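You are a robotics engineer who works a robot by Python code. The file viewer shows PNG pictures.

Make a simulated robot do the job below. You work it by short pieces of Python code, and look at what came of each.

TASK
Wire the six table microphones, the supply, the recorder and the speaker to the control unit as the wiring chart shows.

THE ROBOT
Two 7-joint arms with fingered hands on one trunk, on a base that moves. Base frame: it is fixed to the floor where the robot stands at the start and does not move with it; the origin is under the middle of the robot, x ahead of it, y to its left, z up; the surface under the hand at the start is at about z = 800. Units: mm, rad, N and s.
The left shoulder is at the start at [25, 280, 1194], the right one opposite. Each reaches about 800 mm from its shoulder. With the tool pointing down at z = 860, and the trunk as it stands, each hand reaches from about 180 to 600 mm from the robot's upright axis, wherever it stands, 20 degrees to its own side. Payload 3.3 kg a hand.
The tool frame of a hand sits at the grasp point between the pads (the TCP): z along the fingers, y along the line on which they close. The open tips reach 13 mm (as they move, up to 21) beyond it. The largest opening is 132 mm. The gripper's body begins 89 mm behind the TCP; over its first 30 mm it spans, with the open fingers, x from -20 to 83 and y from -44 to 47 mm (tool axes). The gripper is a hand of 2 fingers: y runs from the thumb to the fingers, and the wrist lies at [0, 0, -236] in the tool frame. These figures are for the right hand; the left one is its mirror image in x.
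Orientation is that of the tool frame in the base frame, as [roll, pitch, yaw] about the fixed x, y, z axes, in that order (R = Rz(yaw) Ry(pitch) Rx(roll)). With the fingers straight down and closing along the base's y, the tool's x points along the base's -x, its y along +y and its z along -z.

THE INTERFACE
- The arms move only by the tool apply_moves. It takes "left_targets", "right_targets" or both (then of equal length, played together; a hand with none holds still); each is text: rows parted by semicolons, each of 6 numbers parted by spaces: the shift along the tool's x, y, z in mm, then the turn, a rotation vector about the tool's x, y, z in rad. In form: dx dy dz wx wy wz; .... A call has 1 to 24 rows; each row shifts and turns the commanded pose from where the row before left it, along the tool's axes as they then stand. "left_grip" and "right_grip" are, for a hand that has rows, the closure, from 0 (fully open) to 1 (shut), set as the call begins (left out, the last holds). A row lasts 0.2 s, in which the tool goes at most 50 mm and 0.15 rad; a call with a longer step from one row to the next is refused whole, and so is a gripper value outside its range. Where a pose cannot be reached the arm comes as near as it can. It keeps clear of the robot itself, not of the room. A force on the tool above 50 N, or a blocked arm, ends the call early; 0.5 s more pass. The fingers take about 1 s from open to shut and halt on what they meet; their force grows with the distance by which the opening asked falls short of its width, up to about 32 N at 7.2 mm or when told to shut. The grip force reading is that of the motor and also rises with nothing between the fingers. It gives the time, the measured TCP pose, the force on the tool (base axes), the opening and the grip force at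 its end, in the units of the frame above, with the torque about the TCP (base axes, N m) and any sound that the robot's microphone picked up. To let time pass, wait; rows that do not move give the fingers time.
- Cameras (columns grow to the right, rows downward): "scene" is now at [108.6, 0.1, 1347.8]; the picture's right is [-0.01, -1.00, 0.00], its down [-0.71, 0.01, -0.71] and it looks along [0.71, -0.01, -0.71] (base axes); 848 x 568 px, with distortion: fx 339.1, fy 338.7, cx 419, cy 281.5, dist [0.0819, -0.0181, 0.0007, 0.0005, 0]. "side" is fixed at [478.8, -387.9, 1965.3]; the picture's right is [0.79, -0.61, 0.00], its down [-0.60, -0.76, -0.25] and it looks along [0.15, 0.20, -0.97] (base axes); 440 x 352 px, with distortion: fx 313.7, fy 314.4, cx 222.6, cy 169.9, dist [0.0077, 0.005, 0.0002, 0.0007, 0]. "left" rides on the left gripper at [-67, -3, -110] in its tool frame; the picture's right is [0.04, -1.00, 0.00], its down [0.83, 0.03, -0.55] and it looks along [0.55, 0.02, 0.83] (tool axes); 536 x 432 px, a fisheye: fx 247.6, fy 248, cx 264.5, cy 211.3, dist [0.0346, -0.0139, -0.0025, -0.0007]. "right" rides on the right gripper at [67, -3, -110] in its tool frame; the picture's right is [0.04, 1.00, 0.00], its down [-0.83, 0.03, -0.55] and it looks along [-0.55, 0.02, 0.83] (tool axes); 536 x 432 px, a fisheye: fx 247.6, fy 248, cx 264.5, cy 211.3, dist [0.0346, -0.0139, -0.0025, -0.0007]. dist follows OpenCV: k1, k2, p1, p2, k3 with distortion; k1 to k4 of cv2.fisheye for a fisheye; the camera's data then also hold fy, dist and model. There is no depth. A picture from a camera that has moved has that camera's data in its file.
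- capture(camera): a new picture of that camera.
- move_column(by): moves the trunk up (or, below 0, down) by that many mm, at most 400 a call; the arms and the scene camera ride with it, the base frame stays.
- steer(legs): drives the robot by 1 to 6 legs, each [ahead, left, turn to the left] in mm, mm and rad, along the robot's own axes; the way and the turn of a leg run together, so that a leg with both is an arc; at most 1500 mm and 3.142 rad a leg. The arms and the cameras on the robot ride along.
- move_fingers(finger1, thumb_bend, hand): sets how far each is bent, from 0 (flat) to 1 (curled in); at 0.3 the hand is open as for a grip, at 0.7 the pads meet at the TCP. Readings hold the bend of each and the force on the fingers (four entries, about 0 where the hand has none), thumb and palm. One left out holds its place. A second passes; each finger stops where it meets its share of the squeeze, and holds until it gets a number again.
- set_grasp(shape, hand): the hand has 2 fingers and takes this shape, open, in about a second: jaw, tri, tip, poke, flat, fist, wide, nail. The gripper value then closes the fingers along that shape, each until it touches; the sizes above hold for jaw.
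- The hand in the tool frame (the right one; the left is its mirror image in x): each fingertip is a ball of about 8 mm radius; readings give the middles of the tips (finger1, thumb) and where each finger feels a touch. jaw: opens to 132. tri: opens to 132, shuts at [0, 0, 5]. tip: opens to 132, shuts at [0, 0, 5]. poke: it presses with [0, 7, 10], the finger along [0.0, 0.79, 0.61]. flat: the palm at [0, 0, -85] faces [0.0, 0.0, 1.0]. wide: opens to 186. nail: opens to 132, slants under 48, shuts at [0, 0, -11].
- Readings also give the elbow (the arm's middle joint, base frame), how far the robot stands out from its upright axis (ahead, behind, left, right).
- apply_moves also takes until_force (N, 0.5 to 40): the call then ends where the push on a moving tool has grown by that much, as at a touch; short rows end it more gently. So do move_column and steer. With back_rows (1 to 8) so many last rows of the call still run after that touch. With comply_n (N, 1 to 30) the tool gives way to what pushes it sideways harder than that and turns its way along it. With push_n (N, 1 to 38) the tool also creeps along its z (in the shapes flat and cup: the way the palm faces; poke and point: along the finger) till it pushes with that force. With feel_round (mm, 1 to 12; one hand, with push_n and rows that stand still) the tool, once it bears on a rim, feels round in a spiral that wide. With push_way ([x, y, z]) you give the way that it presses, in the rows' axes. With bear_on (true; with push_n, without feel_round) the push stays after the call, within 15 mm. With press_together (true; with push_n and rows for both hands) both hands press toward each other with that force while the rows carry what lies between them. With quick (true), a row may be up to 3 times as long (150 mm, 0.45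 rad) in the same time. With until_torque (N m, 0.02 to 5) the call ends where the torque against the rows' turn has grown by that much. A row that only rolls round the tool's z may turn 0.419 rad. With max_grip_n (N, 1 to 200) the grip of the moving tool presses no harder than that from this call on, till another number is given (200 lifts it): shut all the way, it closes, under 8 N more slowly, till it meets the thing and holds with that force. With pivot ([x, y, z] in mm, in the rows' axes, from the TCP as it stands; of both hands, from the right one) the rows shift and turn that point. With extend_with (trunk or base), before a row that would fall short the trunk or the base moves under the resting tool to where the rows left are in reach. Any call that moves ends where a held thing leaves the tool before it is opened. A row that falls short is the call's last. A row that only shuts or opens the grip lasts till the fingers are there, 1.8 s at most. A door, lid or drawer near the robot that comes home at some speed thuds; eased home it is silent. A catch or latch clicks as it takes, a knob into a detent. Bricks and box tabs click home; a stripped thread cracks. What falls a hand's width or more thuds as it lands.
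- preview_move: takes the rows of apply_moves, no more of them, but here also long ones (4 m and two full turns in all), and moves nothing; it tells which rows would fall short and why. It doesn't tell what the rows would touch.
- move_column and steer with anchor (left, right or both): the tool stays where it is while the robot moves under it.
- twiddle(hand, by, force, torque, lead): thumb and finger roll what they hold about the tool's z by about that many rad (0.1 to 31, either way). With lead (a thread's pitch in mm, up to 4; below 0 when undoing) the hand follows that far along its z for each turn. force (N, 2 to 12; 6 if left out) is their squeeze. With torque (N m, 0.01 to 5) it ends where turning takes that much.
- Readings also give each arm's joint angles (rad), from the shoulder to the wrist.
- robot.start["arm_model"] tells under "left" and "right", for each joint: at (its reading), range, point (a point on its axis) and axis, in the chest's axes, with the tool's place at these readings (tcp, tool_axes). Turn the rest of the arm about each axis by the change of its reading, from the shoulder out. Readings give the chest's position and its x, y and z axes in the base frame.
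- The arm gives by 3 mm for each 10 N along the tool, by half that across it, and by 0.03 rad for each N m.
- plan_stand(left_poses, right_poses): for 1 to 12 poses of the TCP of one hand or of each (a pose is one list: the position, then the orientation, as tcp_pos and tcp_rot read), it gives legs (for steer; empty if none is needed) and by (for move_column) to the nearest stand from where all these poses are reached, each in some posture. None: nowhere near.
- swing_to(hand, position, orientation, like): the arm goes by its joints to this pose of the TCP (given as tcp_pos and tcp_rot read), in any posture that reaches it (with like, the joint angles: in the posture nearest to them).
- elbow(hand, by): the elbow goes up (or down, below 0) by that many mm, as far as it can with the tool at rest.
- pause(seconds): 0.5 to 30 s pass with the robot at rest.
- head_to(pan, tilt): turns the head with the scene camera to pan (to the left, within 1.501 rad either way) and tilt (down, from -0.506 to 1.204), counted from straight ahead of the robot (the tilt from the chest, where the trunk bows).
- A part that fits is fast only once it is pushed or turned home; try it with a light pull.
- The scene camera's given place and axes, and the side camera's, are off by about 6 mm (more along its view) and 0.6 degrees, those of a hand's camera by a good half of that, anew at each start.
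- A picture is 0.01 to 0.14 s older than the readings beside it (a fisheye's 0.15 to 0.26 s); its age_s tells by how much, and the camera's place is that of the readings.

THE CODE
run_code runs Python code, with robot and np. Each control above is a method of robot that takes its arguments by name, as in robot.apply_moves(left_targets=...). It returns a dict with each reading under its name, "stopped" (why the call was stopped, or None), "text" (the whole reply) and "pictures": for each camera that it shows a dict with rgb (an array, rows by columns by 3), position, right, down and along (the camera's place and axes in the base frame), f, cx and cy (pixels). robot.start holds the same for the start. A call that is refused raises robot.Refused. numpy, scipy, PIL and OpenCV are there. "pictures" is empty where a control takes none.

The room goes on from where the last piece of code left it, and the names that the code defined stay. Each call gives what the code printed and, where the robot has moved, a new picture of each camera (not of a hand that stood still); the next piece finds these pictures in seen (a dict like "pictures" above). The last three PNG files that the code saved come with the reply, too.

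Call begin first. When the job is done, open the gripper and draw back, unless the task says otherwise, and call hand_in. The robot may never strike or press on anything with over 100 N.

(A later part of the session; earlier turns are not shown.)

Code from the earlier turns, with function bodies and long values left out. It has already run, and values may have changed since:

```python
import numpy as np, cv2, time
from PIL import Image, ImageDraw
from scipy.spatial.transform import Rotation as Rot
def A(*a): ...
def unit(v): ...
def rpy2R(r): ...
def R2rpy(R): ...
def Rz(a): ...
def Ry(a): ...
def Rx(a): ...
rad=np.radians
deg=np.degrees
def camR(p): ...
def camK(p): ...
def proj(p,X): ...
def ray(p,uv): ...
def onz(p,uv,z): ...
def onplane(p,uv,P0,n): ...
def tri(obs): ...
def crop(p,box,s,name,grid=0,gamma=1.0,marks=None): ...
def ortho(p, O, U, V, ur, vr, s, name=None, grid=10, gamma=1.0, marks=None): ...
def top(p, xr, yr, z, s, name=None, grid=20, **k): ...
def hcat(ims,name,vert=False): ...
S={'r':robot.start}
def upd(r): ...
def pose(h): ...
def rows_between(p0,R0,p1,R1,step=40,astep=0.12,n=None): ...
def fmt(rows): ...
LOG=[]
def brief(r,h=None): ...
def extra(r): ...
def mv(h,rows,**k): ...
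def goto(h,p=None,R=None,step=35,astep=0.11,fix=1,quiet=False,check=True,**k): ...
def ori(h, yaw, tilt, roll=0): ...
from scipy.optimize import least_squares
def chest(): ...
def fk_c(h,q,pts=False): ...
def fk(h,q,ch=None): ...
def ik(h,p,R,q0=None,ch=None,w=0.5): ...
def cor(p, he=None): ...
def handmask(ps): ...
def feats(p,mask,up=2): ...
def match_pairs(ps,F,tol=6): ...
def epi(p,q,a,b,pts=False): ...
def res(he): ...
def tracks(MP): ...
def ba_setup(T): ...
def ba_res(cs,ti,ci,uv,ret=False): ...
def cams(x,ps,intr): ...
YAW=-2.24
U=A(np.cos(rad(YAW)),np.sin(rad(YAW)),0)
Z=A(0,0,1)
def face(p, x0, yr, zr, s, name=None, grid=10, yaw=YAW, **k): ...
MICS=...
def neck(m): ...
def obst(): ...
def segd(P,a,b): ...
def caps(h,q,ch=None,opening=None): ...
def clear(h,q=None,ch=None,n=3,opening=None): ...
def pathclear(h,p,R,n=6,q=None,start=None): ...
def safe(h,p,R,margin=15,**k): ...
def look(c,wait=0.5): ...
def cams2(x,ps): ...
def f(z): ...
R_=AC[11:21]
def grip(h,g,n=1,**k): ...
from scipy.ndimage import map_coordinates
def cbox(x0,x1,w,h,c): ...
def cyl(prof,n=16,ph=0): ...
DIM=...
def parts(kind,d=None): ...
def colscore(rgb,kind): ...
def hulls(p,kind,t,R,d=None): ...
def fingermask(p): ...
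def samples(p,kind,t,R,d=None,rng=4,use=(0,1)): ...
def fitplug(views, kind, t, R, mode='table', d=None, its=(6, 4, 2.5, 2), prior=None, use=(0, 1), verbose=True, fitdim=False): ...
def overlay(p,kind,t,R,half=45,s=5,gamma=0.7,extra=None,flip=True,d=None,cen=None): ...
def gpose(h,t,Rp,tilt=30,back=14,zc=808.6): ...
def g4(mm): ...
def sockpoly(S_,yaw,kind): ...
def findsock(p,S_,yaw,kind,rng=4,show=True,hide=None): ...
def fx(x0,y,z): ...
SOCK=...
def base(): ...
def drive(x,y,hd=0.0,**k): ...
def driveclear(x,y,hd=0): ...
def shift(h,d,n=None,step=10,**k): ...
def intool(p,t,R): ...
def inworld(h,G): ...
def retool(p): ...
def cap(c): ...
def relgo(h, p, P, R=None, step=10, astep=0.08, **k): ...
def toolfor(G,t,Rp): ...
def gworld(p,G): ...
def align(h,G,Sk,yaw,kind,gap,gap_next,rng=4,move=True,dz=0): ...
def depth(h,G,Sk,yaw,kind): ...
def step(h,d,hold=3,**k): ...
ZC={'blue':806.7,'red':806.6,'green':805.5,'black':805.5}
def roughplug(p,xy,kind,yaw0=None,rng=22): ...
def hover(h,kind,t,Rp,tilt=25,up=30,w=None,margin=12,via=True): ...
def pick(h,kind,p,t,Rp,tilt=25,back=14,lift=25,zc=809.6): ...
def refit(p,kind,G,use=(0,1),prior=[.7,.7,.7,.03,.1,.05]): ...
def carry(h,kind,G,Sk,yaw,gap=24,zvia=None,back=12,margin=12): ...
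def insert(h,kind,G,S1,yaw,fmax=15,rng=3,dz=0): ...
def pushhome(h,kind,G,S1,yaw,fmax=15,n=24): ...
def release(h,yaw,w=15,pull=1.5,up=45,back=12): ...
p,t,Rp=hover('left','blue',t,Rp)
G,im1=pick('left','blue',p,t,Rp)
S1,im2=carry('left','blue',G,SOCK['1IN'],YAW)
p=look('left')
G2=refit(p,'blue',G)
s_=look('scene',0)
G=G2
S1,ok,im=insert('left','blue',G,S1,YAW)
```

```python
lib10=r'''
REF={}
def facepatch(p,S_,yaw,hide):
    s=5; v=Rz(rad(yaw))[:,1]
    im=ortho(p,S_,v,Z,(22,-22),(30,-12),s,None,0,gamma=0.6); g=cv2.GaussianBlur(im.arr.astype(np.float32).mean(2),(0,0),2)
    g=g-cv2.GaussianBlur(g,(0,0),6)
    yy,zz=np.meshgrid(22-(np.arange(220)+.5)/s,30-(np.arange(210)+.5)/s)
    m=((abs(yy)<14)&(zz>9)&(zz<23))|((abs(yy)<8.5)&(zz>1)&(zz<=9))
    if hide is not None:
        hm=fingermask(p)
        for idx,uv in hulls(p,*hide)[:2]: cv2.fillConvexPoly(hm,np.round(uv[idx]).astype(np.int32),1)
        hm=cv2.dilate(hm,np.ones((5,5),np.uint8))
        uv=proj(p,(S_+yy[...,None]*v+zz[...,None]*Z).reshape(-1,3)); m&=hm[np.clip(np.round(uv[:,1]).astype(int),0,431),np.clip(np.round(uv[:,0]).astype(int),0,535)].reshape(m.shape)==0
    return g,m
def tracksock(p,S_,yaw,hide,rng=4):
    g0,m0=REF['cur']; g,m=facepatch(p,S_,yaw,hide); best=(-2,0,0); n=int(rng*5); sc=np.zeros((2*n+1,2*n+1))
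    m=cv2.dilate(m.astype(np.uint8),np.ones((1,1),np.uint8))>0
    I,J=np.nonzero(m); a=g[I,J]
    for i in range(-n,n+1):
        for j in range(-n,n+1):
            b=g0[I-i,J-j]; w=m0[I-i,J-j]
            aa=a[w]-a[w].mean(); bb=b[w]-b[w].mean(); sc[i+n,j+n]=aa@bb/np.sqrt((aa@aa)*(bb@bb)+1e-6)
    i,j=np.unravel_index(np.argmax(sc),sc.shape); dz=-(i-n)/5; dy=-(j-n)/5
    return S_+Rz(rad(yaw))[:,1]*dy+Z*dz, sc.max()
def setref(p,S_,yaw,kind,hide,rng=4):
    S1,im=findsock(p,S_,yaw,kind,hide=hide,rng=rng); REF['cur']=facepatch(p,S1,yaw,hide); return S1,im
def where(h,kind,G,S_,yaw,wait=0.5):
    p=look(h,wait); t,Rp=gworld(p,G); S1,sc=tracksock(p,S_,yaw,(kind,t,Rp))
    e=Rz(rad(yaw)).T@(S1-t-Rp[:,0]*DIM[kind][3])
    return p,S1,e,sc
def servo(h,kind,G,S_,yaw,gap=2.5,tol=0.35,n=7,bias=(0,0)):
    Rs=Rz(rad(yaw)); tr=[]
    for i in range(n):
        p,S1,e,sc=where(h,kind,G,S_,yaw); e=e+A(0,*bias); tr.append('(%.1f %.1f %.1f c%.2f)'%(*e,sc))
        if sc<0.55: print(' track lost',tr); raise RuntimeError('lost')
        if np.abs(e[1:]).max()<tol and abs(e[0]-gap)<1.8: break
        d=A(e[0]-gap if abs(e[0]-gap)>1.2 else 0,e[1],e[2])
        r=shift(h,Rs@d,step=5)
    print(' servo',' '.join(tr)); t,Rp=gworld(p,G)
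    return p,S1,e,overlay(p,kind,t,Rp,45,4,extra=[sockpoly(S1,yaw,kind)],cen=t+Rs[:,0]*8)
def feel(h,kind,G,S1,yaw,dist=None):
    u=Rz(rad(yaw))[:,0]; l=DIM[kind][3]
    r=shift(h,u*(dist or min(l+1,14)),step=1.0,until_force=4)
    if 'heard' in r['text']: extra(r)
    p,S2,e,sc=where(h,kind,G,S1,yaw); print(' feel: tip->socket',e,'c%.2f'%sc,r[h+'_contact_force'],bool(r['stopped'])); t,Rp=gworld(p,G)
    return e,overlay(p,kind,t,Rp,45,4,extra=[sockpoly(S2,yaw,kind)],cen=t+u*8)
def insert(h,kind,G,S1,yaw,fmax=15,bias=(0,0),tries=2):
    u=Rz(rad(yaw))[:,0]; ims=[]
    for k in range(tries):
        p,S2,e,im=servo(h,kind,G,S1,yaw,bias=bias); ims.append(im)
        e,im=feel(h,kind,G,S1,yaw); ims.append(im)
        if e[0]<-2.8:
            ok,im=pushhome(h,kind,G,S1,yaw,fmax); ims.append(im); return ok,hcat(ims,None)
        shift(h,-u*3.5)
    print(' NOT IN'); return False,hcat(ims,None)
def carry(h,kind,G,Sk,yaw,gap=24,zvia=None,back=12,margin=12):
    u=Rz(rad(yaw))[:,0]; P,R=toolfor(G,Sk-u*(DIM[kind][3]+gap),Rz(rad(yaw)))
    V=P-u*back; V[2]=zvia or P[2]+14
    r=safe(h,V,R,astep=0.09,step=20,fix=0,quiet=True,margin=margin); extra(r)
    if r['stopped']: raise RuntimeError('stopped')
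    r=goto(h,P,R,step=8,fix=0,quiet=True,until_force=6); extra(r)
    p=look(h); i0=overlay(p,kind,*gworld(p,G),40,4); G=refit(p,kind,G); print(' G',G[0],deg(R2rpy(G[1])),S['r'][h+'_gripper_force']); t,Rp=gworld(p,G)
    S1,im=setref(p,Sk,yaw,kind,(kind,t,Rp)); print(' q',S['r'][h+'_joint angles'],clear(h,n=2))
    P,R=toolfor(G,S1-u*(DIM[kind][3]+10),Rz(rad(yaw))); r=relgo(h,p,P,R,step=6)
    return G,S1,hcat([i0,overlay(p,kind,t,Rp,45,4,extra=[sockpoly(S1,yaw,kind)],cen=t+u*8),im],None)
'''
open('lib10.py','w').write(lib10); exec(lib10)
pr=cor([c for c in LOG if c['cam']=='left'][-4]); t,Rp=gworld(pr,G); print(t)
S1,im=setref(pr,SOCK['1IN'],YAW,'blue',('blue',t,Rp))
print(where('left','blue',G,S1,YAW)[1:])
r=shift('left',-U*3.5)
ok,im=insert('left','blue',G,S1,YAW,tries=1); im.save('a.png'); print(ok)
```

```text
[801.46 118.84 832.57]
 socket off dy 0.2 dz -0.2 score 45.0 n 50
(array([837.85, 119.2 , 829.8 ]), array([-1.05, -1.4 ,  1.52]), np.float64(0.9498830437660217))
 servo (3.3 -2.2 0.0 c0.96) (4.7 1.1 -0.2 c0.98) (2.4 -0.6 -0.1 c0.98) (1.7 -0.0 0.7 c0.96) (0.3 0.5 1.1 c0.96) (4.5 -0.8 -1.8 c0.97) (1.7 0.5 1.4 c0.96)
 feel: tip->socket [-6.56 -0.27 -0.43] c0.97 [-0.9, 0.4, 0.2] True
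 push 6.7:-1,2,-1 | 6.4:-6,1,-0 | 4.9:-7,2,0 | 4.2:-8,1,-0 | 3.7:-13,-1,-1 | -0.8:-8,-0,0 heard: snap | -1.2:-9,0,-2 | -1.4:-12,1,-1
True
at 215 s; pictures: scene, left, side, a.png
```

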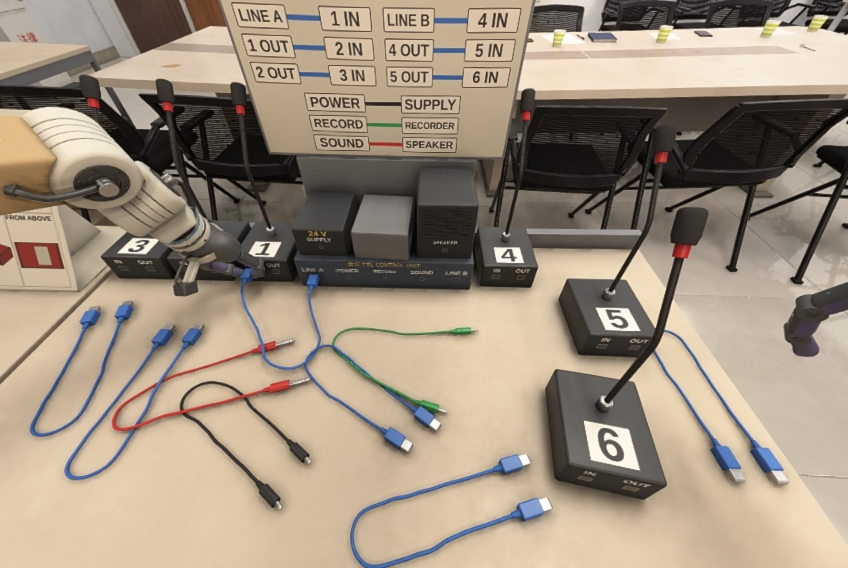

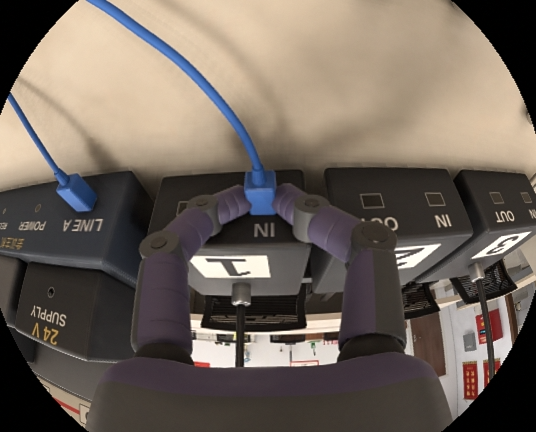

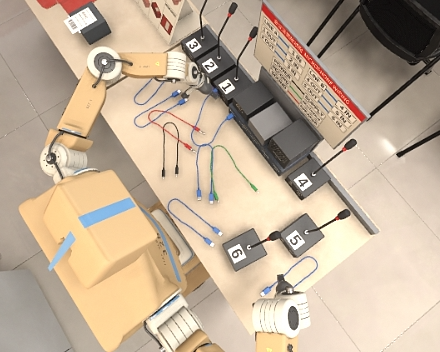

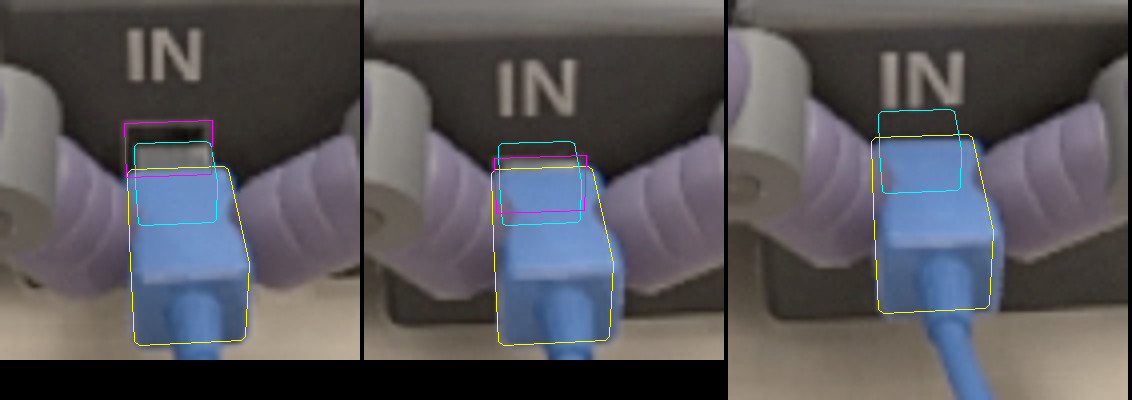

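```python
r=release('left',YAW)
lib11=r'''
def handmask2(p):
    m=np.zeros((432,536),np.uint8)
    for tip in p['tips']:
        sg=np.sign(tip[1]); a=abs(tip[1])
        K=np.array([[0,tip[1],tip[2]],[0,sg*(a+15),-14],[0,sg*(43+(a-15)*0.4),-45],[0,sg*31,-88],[0,sg*31,-100]]); rr=[10,14,16,17,20]
        for i in range(4):
            for k in np.linspace(0,1,8):
                c=p['tcp']+p['R']@(K[i]*(1-k)+K[i+1]*k); u=proj(p,c)[0]
                cv2.circle(m,(int(u[0]),int(u[1])),int((rr[i]*(1-k)+rr[i+1]*k)*p['f']/np.linalg.norm(c-p['position'])+3),1,-1)
    m[345:,70:470]=1
    yy,xx=np.mgrid[:432,:536]; m[np.hypot(xx-264.5,yy-211)>255]=1; m[:3]=1; m[-3:]=1
    sc=np.maximum.reduce([colscore(p['rgb'],k) for k in ('blue','red','green')])>0.75
    m|=cv2.dilate(sc.astype(np.uint8),np.ones((9,9),np.uint8))
    return m
def planes():
    out=[]
    for k,(x,y,a) in MICS.items():
        Rm=Rz(rad(a)); o=A(x,y,0)
        out.append((o,Rm[:,1],Z,(-46,46),(806,853))); out.append((o+Z*856,Rm[:,1],Rm[:,0],(-32,32),(5,72)))
    out.append((fx(823.2,0,0),A(.039,1,0),Z,(-300,22),(806,868)))
    out.append((fx(833.3,0,0),A(.039,1,0),Z,(-72,6),(876,929))); out.append((fx(833.3,0,0),A(.039,1,0),Z,(-293,-208),(876,940)))
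    return out+XPL
XPL=[]
def hp_(p):
    g=np.log(p['rgb'].astype(np.float32).mean(2)+25); return cv2.GaussianBlur(g,(0,0),0.8)-cv2.GaussianBlur(g,(0,0),3)
def plugmask(p,hide):
    m=handmask2(p); q=np.zeros_like(m)
    if hide is not None:
        for idx,uv in hulls(p,*hide): cv2.fillConvexPoly(q,np.round(uv[idx]).astype(np.int32),1)
    return m|cv2.dilate(q,np.ones((9,9),np.uint8))
def at(m,uv): return m[np.clip(np.round(uv[:,1]).astype(int),0,431),np.clip(np.round(uv[:,0]).astype(int),0,535)]
def makeref(p,S_,hide,radius=135):
    X=[]
    for o,a,b,ra,rb in planes():
        aa,bb=np.meshgrid(np.arange(*ra,0.7),np.arange(*rb,0.7)); Q=o+aa.reshape(-1,1)*a+bb.reshape(-1,1)*b
        X.append(Q[np.linalg.norm(Q-S_,axis=1)<radius])
    X=np.vstack(X); uv=proj(p,X); g=hp_(p); gm=np.hypot(*np.gradient(g))
    ok=(at(plugmask(p,hide),uv)==0)&(at(gm,uv)>0.025); X=X[ok]; uv=uv[ok]
    if len(X)>5000: i=np.random.RandomState(0).choice(len(X),5000,replace=False); X=X[i]; uv=uv[i]
    REF['X']=X; REF['I']=map_coordinates(g,[uv[:,1],uv[:,0]],order=1)
def moved(p,x):
    q=dict(p); q.pop('raw',None); dR=Rot.from_rotvec(x[3:]).as_matrix()
    q['position']=p['position']+x[:3]; R=dR@camR(p); q['right'],q['down'],q['along']=R.T
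    q['tcp']=q['position']+dR@(p['tcp']-p['position']); q['R']=dR@p['R']; return q
def relocate(p,x0,hide):
    g=hp_(p); ok=at(plugmask(p,hide),proj(moved(p,np.r_[x0,0,0,0]),REF['X']))==0; X=REF['X'][ok]; I=REF['I'][ok]
    sg=A(1.5,1.5,1.5,.0015,.0015,.0015); best=None; w=np.sqrt(150/max(len(X),150))
    def f(z,sc):
        uv=proj(moved(p,z*sg),X); e=(map_coordinates(g,[uv[:,1],uv[:,0]],order=1,mode='nearest')-I)/sc
        return np.r_[w*np.sign(e)*np.sqrt(2*np.log1p(e*e/2)),z]
    z=np.r_[x0,0,0,0]/sg
    for sc in (0.1,0.03): z=least_squares(f,z,args=(sc,),max_nfev=15,diff_step=None,jac=lambda z,sc:np.stack([(f(z+d,sc)-f(z-d,sc))/0.1 for d in np.eye(6)*0.05],1)).x
    q=moved(p,z*sg); uv=proj(q,X); c=np.corrcoef(map_coordinates(g,[uv[:,1],uv[:,0]],order=1),I)[0,1]
    return q,c,z*sg
def setref(p,S_,yaw,kind,hide,rng=4):
    S1,im=findsock(p,S_,yaw,kind,hide=hide,rng=rng); REF['cur']=facepatch(p,S1,yaw,hide); makeref(p,S1,hide); return S1,im
def locate(p,kind,G,S_,yaw):
    t,Rp=gworld(p,G); S1,sc=tracksock(p,S_,yaw,(kind,t,Rp))
    q,c,x=relocate(p,S_-S1,(kind,t,Rp)); t,Rp=gworld(q,G)
    S2,sc=tracksock(q,S_,yaw,(kind,t,Rp),rng=1.0)
    e=Rz(rad(yaw)).T@(S2-t-Rp[:,0]*DIM[kind][3]); REF['last']=(c,x,S2-S_)
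    return q,S2,e,min(sc,c)
def where(h,kind,G,S_,yaw,wait=0.5): return locate(look(h,wait),kind,G,S_,yaw)
'''
open('lib11.py','w').write(lib11); exec(lib11)
LL=[c for c in LOG if c['cam']=='left']; i0=[i for i,c in enumerate(LL) if c['id']==pr['id']][0]
t,Rp=gworld(pr,G); S1,im=setref(pr,SOCK['1IN'],YAW,'blue',('blue',t,Rp)); print(len(REF['X']))
t0=time.time()
for c in LL[i0:]:
    q,S2,e,sc=locate(cor(c),'blue',G,S1,YAW); print(e,'%.2f'%sc,REF['last'][1][:3],REF['last'][1][3:]*1000,REF['last'][2])
print(time.time()-t0)
m=plugmask(pr,('blue',t,Rp)); arr=pr['rgb'].copy(); arr[m>0]=arr[m>0]//2+A(80,0,0).astype(np.uint8); uv=np.round(proj(pr,REF['X'])).astype(int); arr[uv[:,1],uv[:,0]]=(0,255,0); Image.fromarray(arr).resize((1072,864)).save('a.png')
```

```text
pull [-11.83  -7.91  -2.48  -0.02   2.75]
 socket off dy 0.2 dz -0.2 score 45.0 n 50
5000
[23.55  0.79 -2.92] 1.00 [-0.  0. -0.] [0. 0. 0.] [0. 0. 0.]
[14.03  1.35  0.61] 0.98 [-0.54  1.13  0.95] [-0.91  0.69 -0.51] [0. 0. 0.]
[14.06  1.38  0.61] 0.98 [-0.46  1.1   0.85] [-0.92  0.63 -0.52] [0. 0. 0.]
[ 1.52 -2.06  0.58] 0.96 [-2.39 -0.35  0.89] [ 0.15  0.74 -0.78] [0. 0. 0.]
[ 1.35 -1.72  0.3 ] 0.95 [-2.41 -0.55  1.04] [ 0.4   0.17 -0.52] [0. 0. 0.]
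[ 4.22 -2.36 -0.3 ] 0.96 [-0.85  0.94  0.27] [-0.45  0.94 -0.94] [0. 0. 0.]
[4.02 1.03 0.12] 0.96 [0.81 0.46 0.01] [-0.67  1.    0.  ] [0. 0. 0.]
[ 2.66 -0.57 -0.03] 0.96 [-0.19  0.61  0.63] [-0.65  0.52  0.19] [0. 0. 0.]
[ 2.54 -0.17  0.18] 0.96 [-0.7   0.83  2.27] [ 0.01  1.17 -0.17] [ 0.   0.  -0.2]
[2.14 0.46 0.26] 0.97 [-1.75 -0.08  0.38] [ 0.71  1.24 -0.47] [0. 0. 0.]
[ 4.87 -0.95 -1.99] 0.97 [-0.42  0.62  0.31] [-0.15 -0.88 -0.55] [0. 0. 0.]
[3.64 0.38 0.48] 0.96 [-1.84  0.43 -0.24] [-1.83  0.7   0.73] [0. 0. 0.]
[-5.83 -0.34 -0.8 ] 0.95 [-0.68  0.42  0.02] [-1.06  0.44 -0.24] [0. 0. 0.]
[-6.08 -0.03 -1.74] 0.95 [0.05 1.08 0.09] [-0.06 -0.1  -1.33] [0. 0. 0.]
[-6.56 -0.07 -1.16] 0.95 [ 0.16  1.21 -0.1 ] [-0.27 -0.76 -1.09] [0. 0. 0.]
[-7.11 -0.04 -1.27] 0.95 [-0.88  0.06 -0.3 ] [-1.18 -0.61 -0.25] [0. 0. 0.]
[-8.61 -0.17 -0.8 ] 0.94 [0.05 0.76 0.18] [-0.33  0.5  -0.61] [0.  0.  0.4]
[-9.65 -0.44 -0.72] 0.94 [0.58 0.72 0.76] [-1.07 -0.02 -0.43] [0.  0.  0.4]
[-12.79  -0.39  -0.82] 0.94 [-0.69  0.35 -0.09] [-0.93  0.99 -0.1 ] [0.  0.  0.4]
[-13.25  -0.47  -0.91] 0.94 [-0.7   0.34 -0.05] [-0.64  0.18 -0.04] [0.  0.  0.4]
[-13.53  -0.56  -0.73] 0.94 [-0.64 -0.29 -0.52] [-1.3   0.34 -0.44] [0.  0.  0.4]
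18.812171936035156
at 224 s; pictures: scene, left, side, a.png
```

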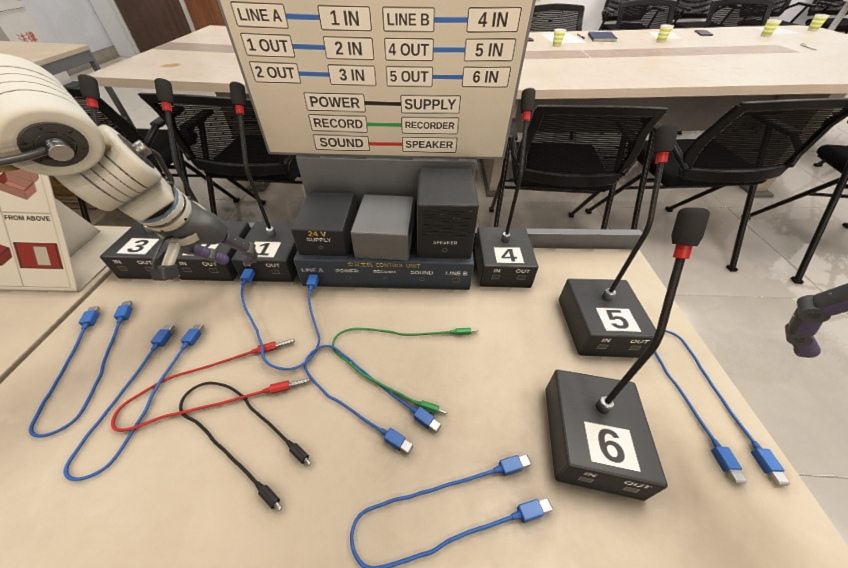

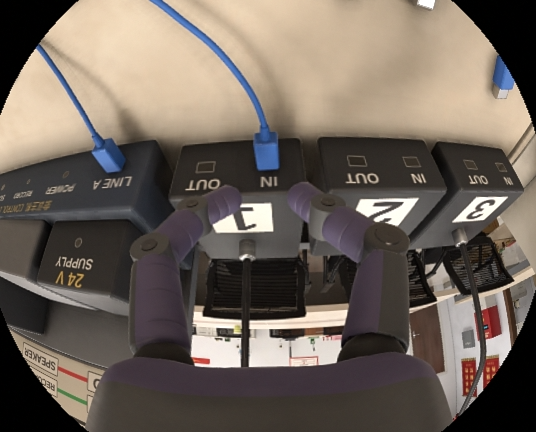

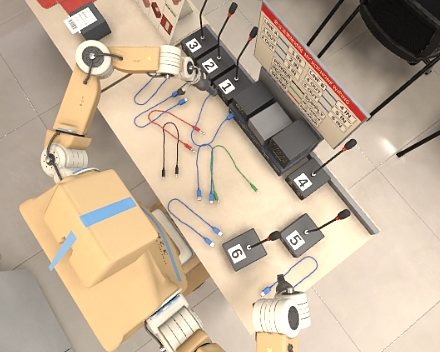

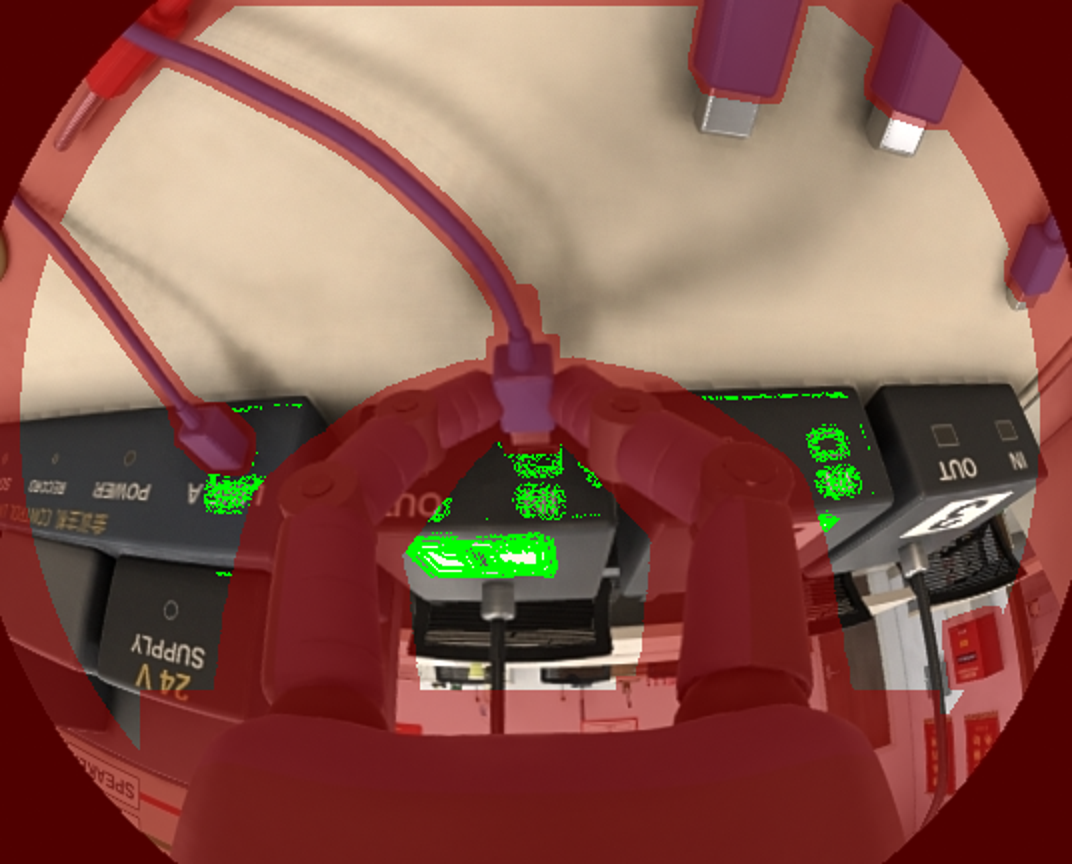

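```python
r=safe('left',(740,60,900),ori('left',0,15),quiet=True,fix=0)
r=safe('left',(700,-50,850),ori('left',0,15),quiet=True,fix=0)
p=look('left'); a=top(p,(610,720),(-130,10),805,6,None,grid=20)
r=safe('left',(690,-100,850),ori('left',-50,15),quiet=True,fix=0)
p=look('left'); b=top(p,(610,720),(-130,10),805,6,None,grid=20)
hcat([a,b],'a.png')
```

```text
at 229 s; pictures: scene, left, side, a.png
```

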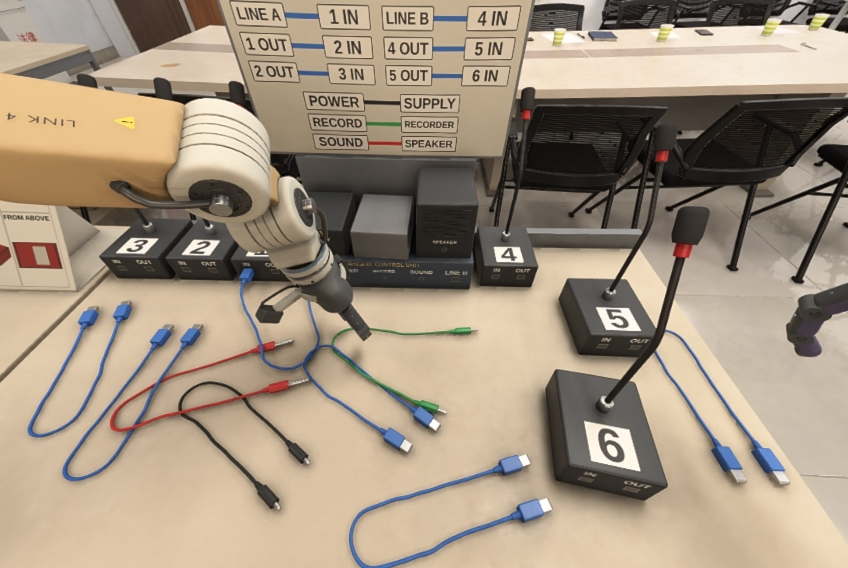

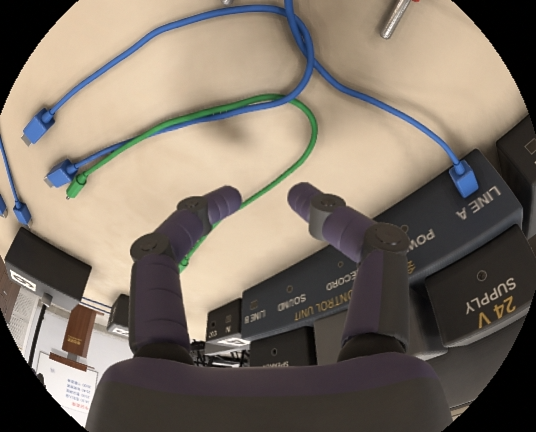

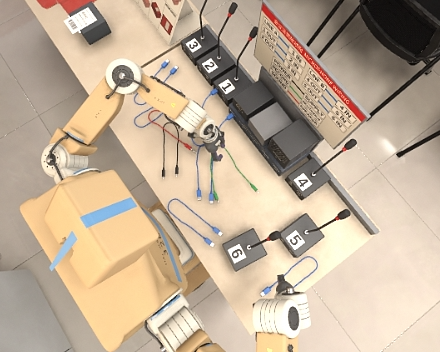

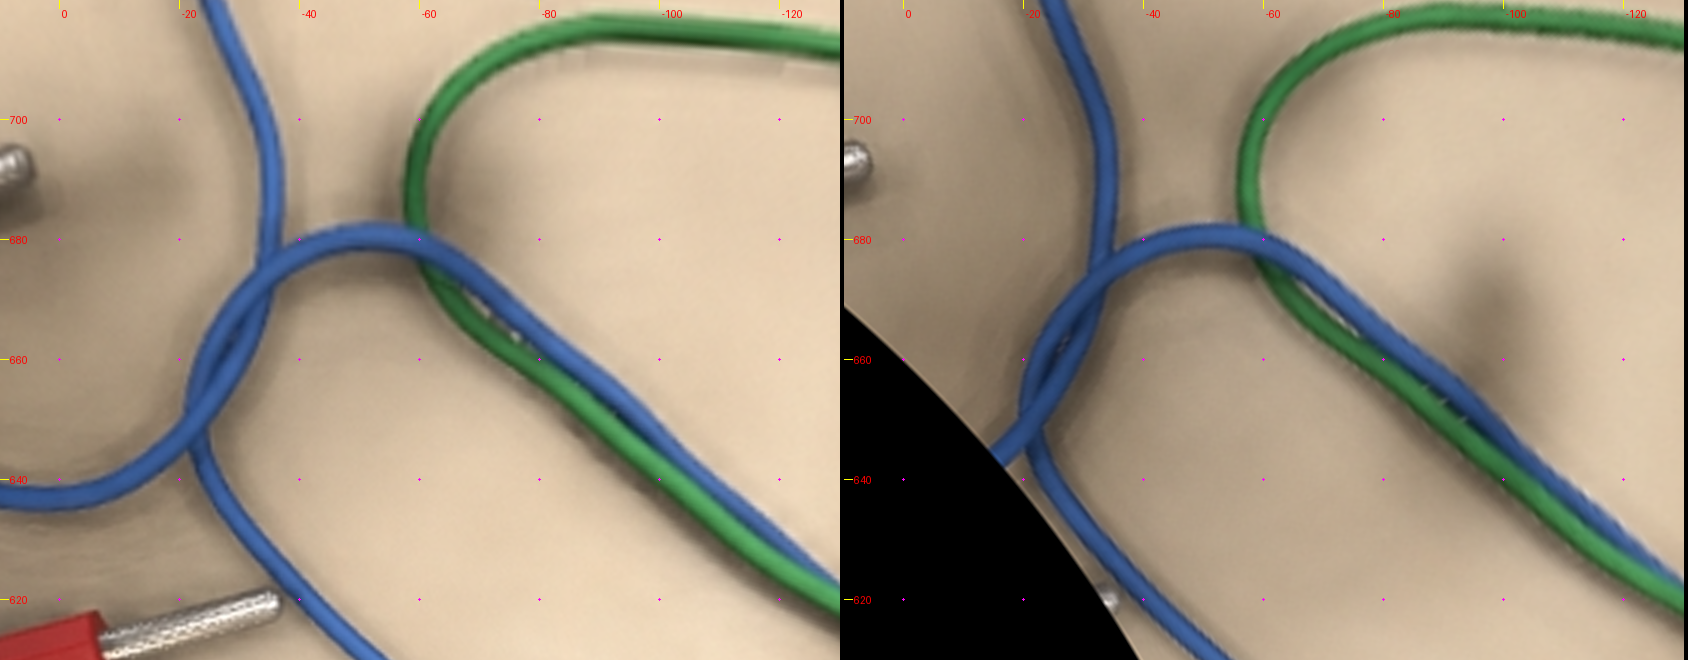

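```python
r=safe('left',(620,-170,860),ori('left',-100,15),quiet=True,fix=0); print(S['r']['left_joint angles'],clear('left'))
p=look('left'); top(p,(490,680),(-290,-60),805,6,'a.png',grid=20)
ims=[]
t,R,d=fitplug([R_[i] for i in (2,3,4,5,6,7,8)],'green',(710,-326,805.5),Rz(rad(-102)),prior=[10,10,3,.001,.05,.3],fitdim=True,its=(8,6,4,2.5,2))
ims.append(hcat([overlay(R_[i],'green',t,R,40,4,d=d,cen=t) for i in (3,5,6,7,8)],None))
hcat(ims,'b.png',True)
```

```text
[2.04, 0.113, -2.014, 1.682, -0.857, 0.398, -0.091] [(162, 'palm', 'speaker'), (253, 'f1', 'neck6'), (278, 'wrist', 'chart')]
 fit green t [ 710.27 -328.06  805.23] rpy [  -0.01    0.12 -107.8 ] n [24, 55, 0, 29, 36, 66, 38] med 0.15 [23.36 12.23 11.   11.64  0.04  3.5 ]
at 232 s; pictures: scene, left, side, a.png, b.png
```

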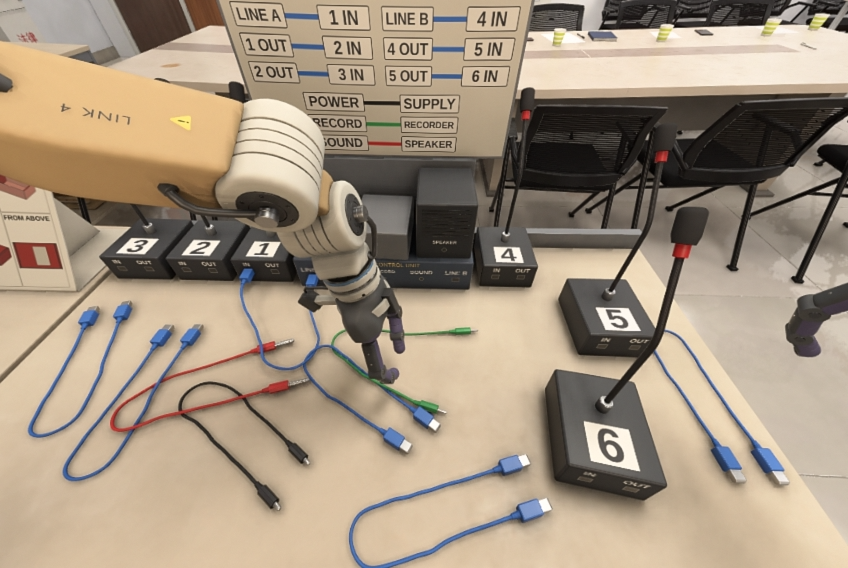

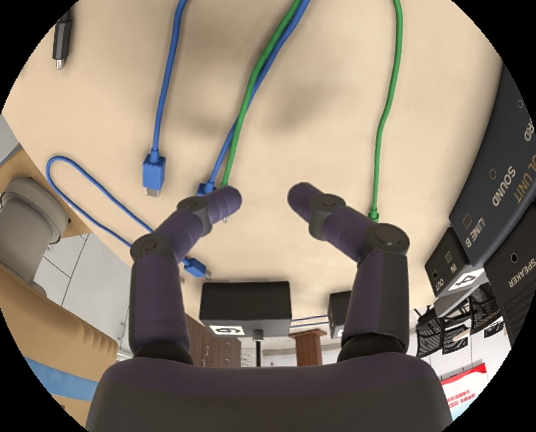

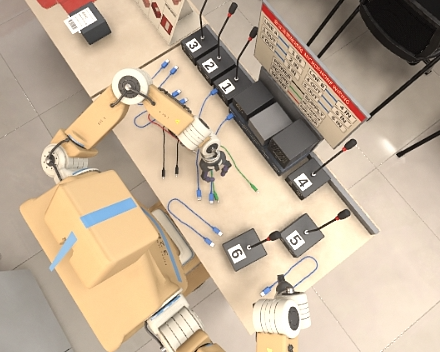

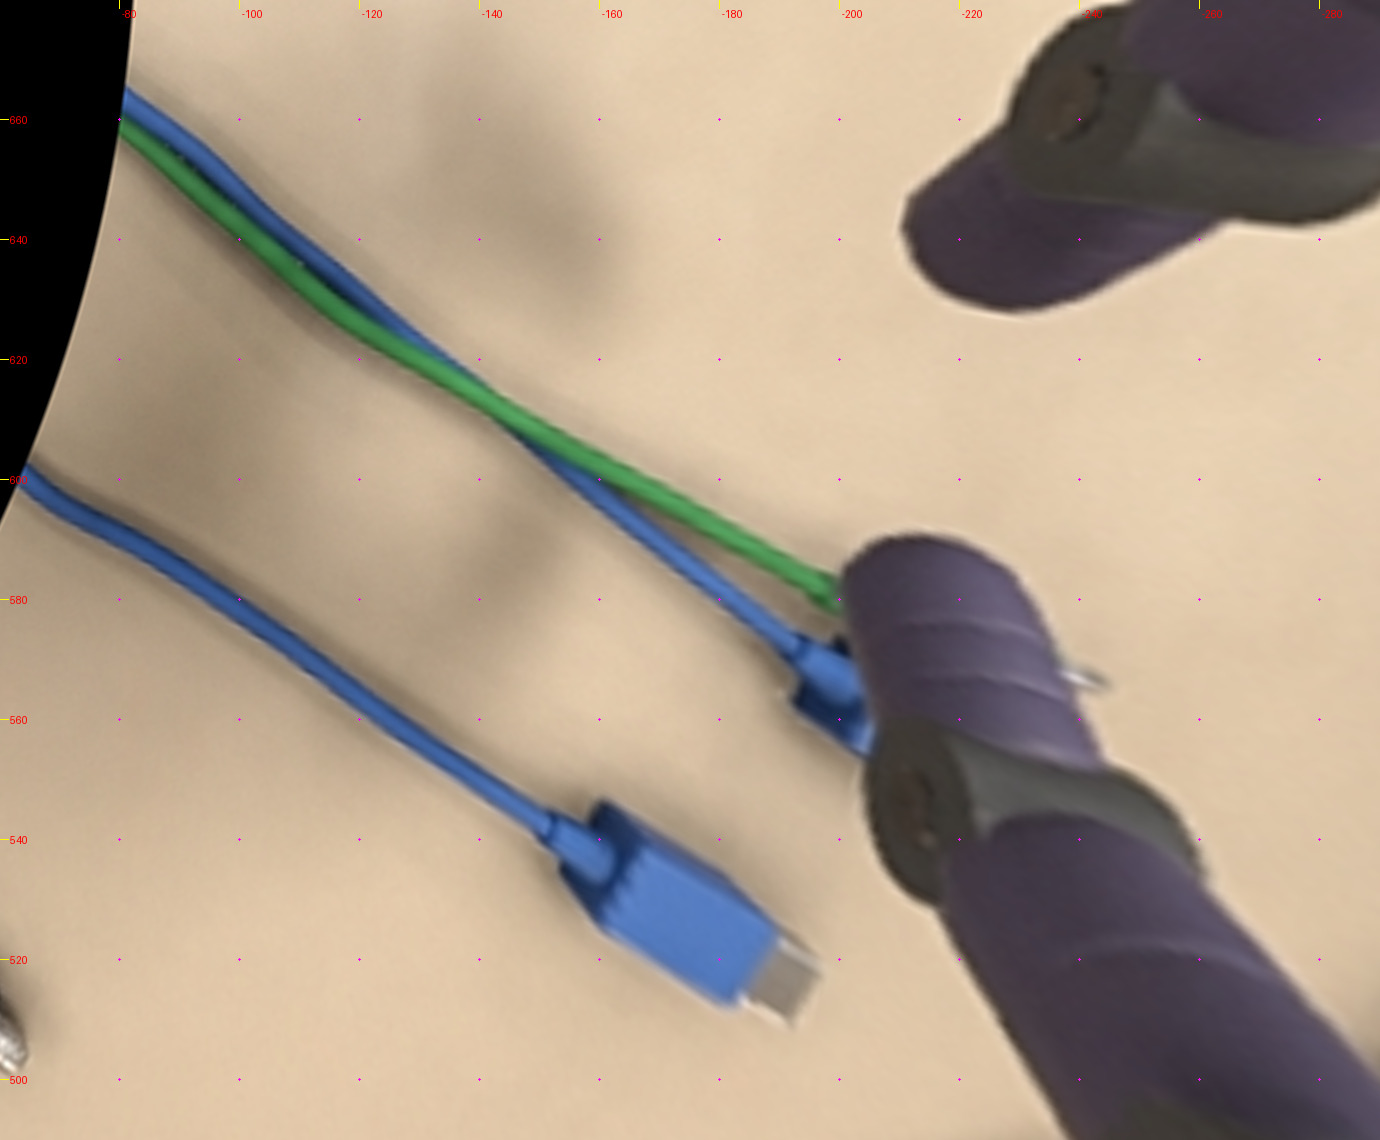

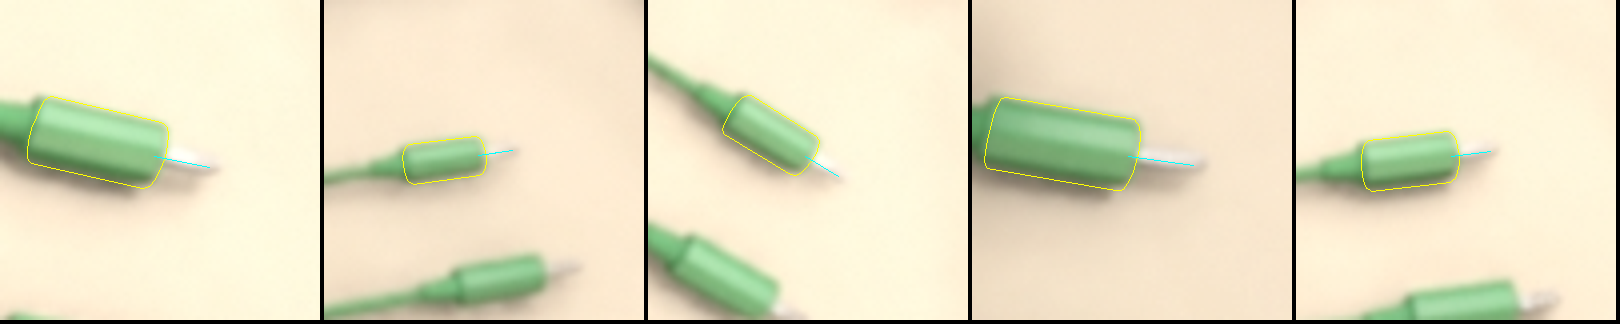

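```python
DIM['green']=[23.5,12,12,14,3.5,3.5]; ZC['green']=805.8
r=safe('left',(570,-225,860),ori('left',-115,10),quiet=True,fix=0); print(S['r']['left_joint angles'],clear('left'))
p=look('left'); top(p,(500,630),(-290,-140),808,7,'a.png',grid=10)
tg,Rg=roughplug(p,(575,-218),'green',-112); tb,Rb=roughplug(p,(557,-215),'blue',-125)
```

```text
[2.075, -0.136, -1.965, 1.632, -0.895, 0.442, -0.138] [(183, 'hand', 'neck6'), (204, 'wrist2', 'speaker'), (290, 'wrist', 'other palm')]
 fit green t [ 570.81 -229.81  805.8 ] rpy [   0.      0.   -109.08] n [59] med 0.08 
 fit blue t [ 551.89 -218.91  806.7 ] rpy [  -0.      0.   -127.48] n [90] med 0.17
at 233 s; pictures: scene, left, side, a.png
```

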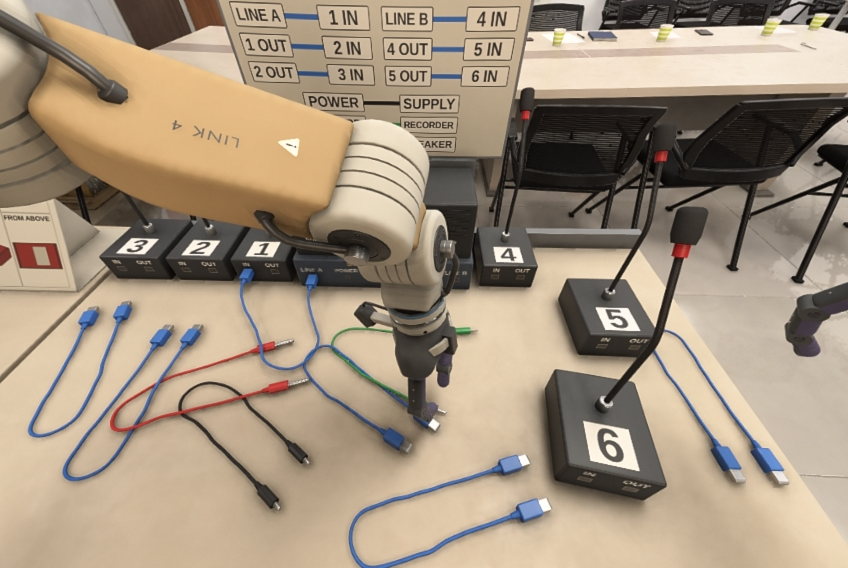

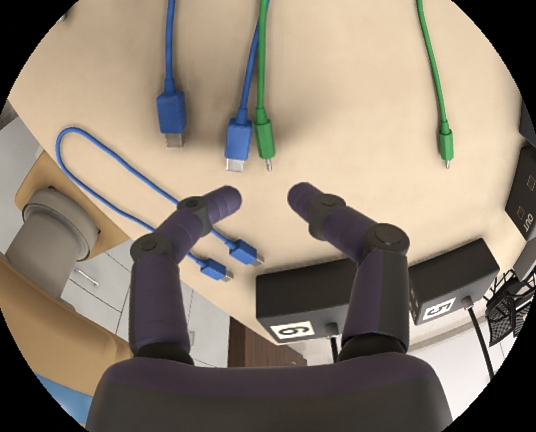

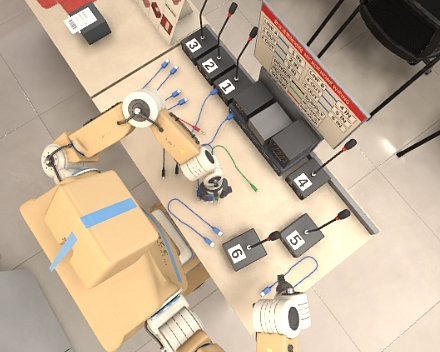

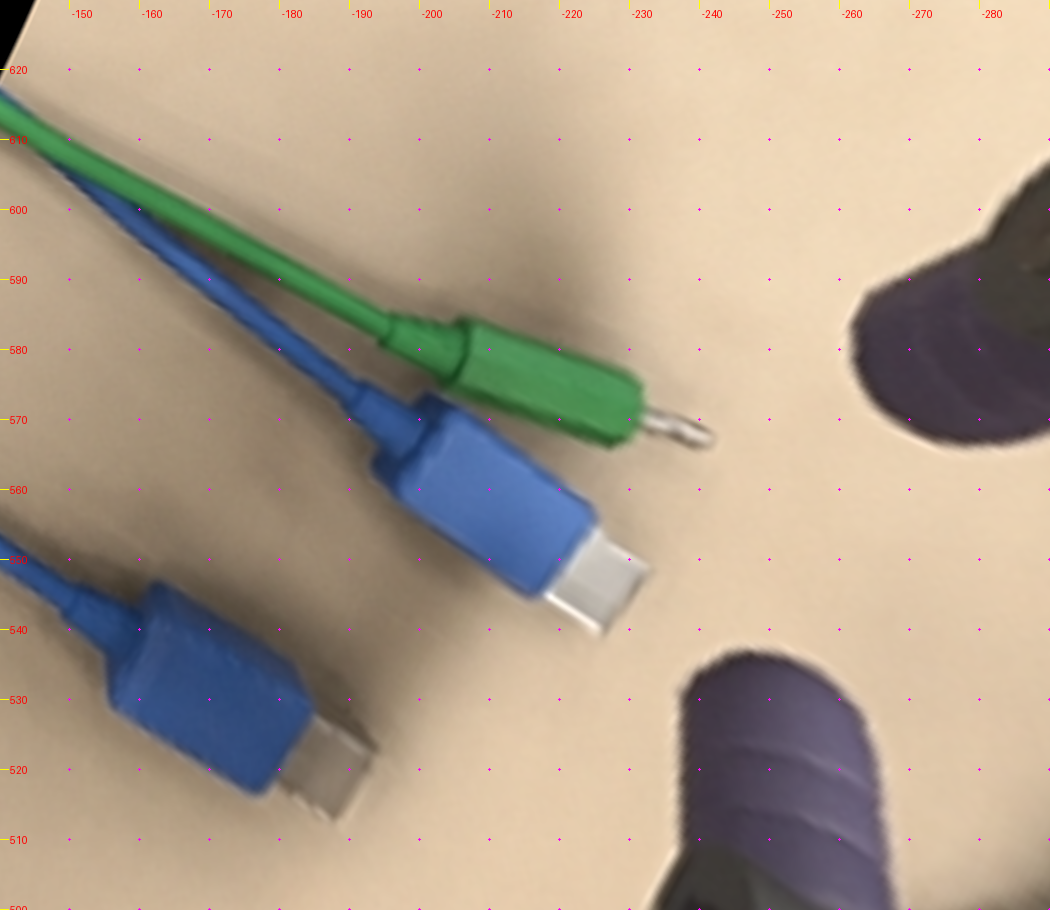

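```python
P,R=gpose('left',tg,Rg,tilt=15,back=12,zc=810.5); u=Rg[:,0]; v=Rg[:,1]
print(S['r']['left_opening'],P,u,v)
st=P+u*34+v*7
r=relgo('left',p,st+Z*12,R,step=10); p=look('left')
r=relgo('left',p,st,R,step=3,until_force=3); brief(r,'left')
r=shift('left',-u*14,step=4,until_force=4); extra(r)
r=shift('left',-u*8-v*9,step=4,until_force=4); extra(r)
r=shift('left',-u*12-v*2,step=4,until_force=4); extra(r)
p=look('left'); top(p,(500,630),(-290,-140),808,6,'a.png',grid=10)
```

```text
25.9 [ 575.15 -217.25  815.33] [-0.33 -0.95 -0.  ] [ 0.95 -0.33  0.  ]
t=237.0 stop=stopped in row 5 (left hand): the force on the tool changed by as much as was asked; the commanded pose now lies on the row's line, as far along as the tool got
 left p=[569.4, -252.5, 814.4] rpy=[-3.14, -0.264, -1.903] F=[-1.1, 0.4, 2.3] M=[-0.03, 0.05, -0.05] open=26.5 gf=0.0 q=[1.932, -0.157, -2.014, 1.576, -0.799, 0.328, -0.075]
  >> stopped in row 5 (left hand): the force on the tool changed by as much as was asked; the commanded pose now lies on the row's line, as far along as the tool got
at 241 s; pictures: scene, left, side, a.png
```

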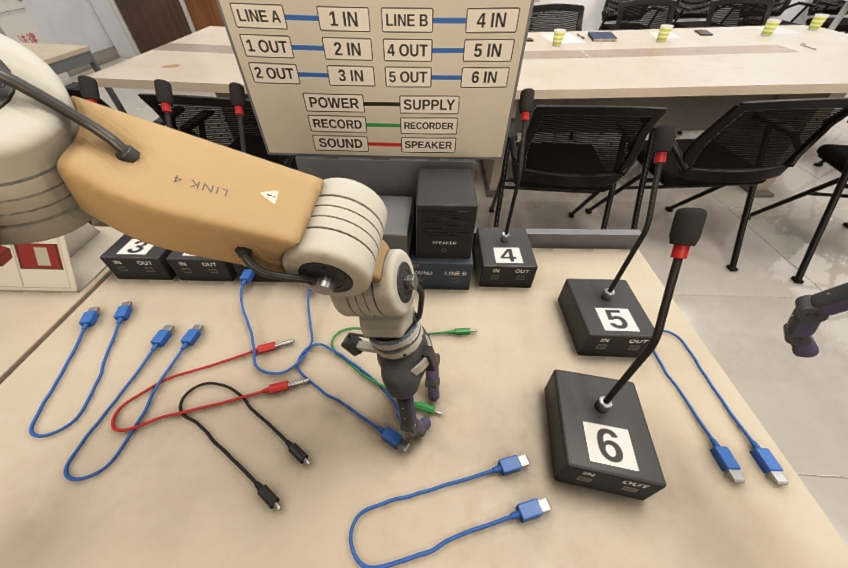

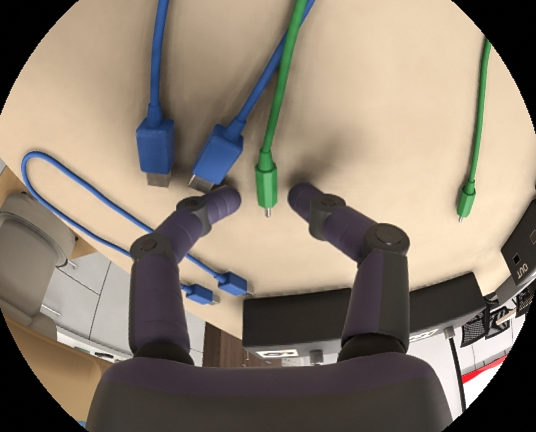

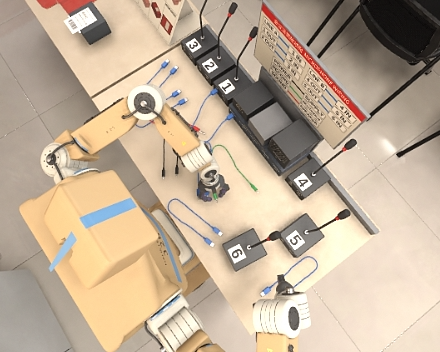

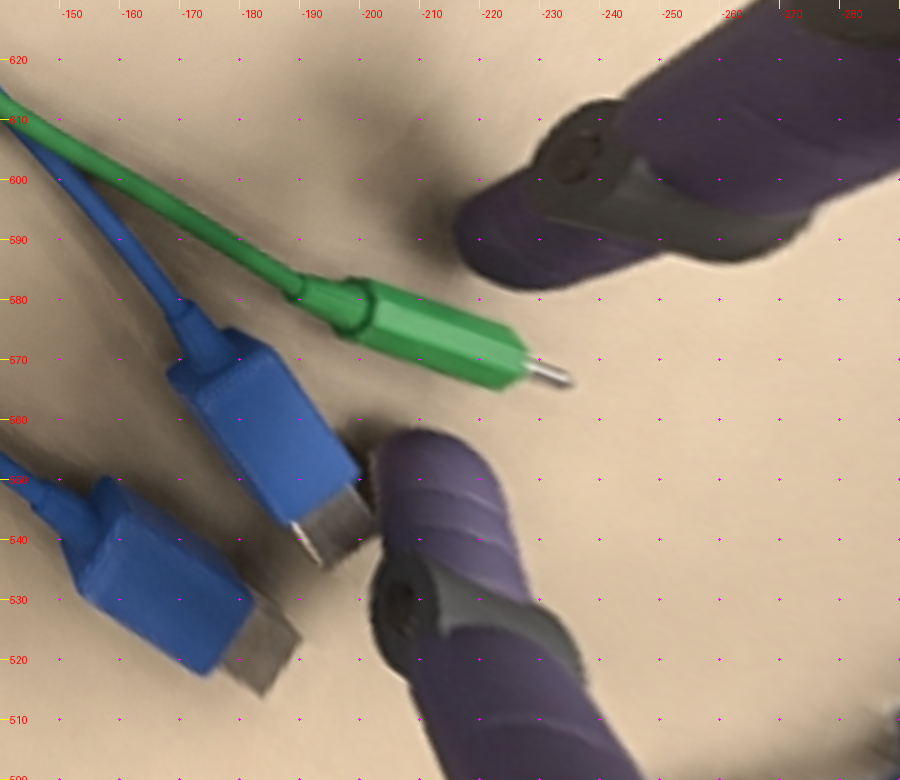

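```python
tg,Rg=roughplug(p,(574,-213),'green',-110)
P,R=gpose('left',tg,Rg,tilt=15,back=12,zc=809.3)
r=relgo('left',p,P,R,step=3,until_force=3); extra(r)
r=grip('left',1.0,n=3); brief(r,'left'); print(r['left_fingertips'])
p=look('left'); t,Rp=fitplug([p],'green',tg,Rg); Gg=intool(p,t,Rp); i1=overlay(p,'green',t,Rp)
r=shift('left',(0,10,45),step=8); brief(r,'left'); p=look('left'); i2=overlay(p,'green',*gworld(p,Gg))
hcat([i1,i2],'a.png')
```

```text
fit green t [ 569.91 -224.17  805.8 ] rpy [   0.     -0.   -109.04] n [64] med 0.28 
t=244.2 stop=None
 left p=[573.9, -210.6, 818.3] rpy=[-3.136, -0.267, -1.905] F=[-0.2, -0.9, 9.9] M=[-0.05, -0.03, -0.05] open=6.0 gf=30.6 q=[1.948, -0.019, -2.028, 1.705, -0.796, 0.295, -0.112]
[[1.1, 6.7, 3.8], [0.6, -4.7, 0.4]]
 fit green t [ 572.33 -223.52  805.8 ] rpy [   0.     -0.   -109.26] n [19] med 0.21 
t=246.6 stop=stopped in row 6 (left hand): the held thing left the tool; the commanded pose is now the measured one
 left p=[572.5, -202.0, 858.7] rpy=[-3.14, -0.262, -1.904] F=[-1.0, 0.0, -0.3] M=[0.0, 0.0, -0.02] open=0.1 gf=14.4 q=[2.039, 0.035, -1.963, 1.759, -0.845, 0.368, -0.086]
  >> stopped in row 6 (left hand): the held thing left the tool; the commanded pose is now the measured one
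at 247 s; pictures: scene, left, side, a.png
```

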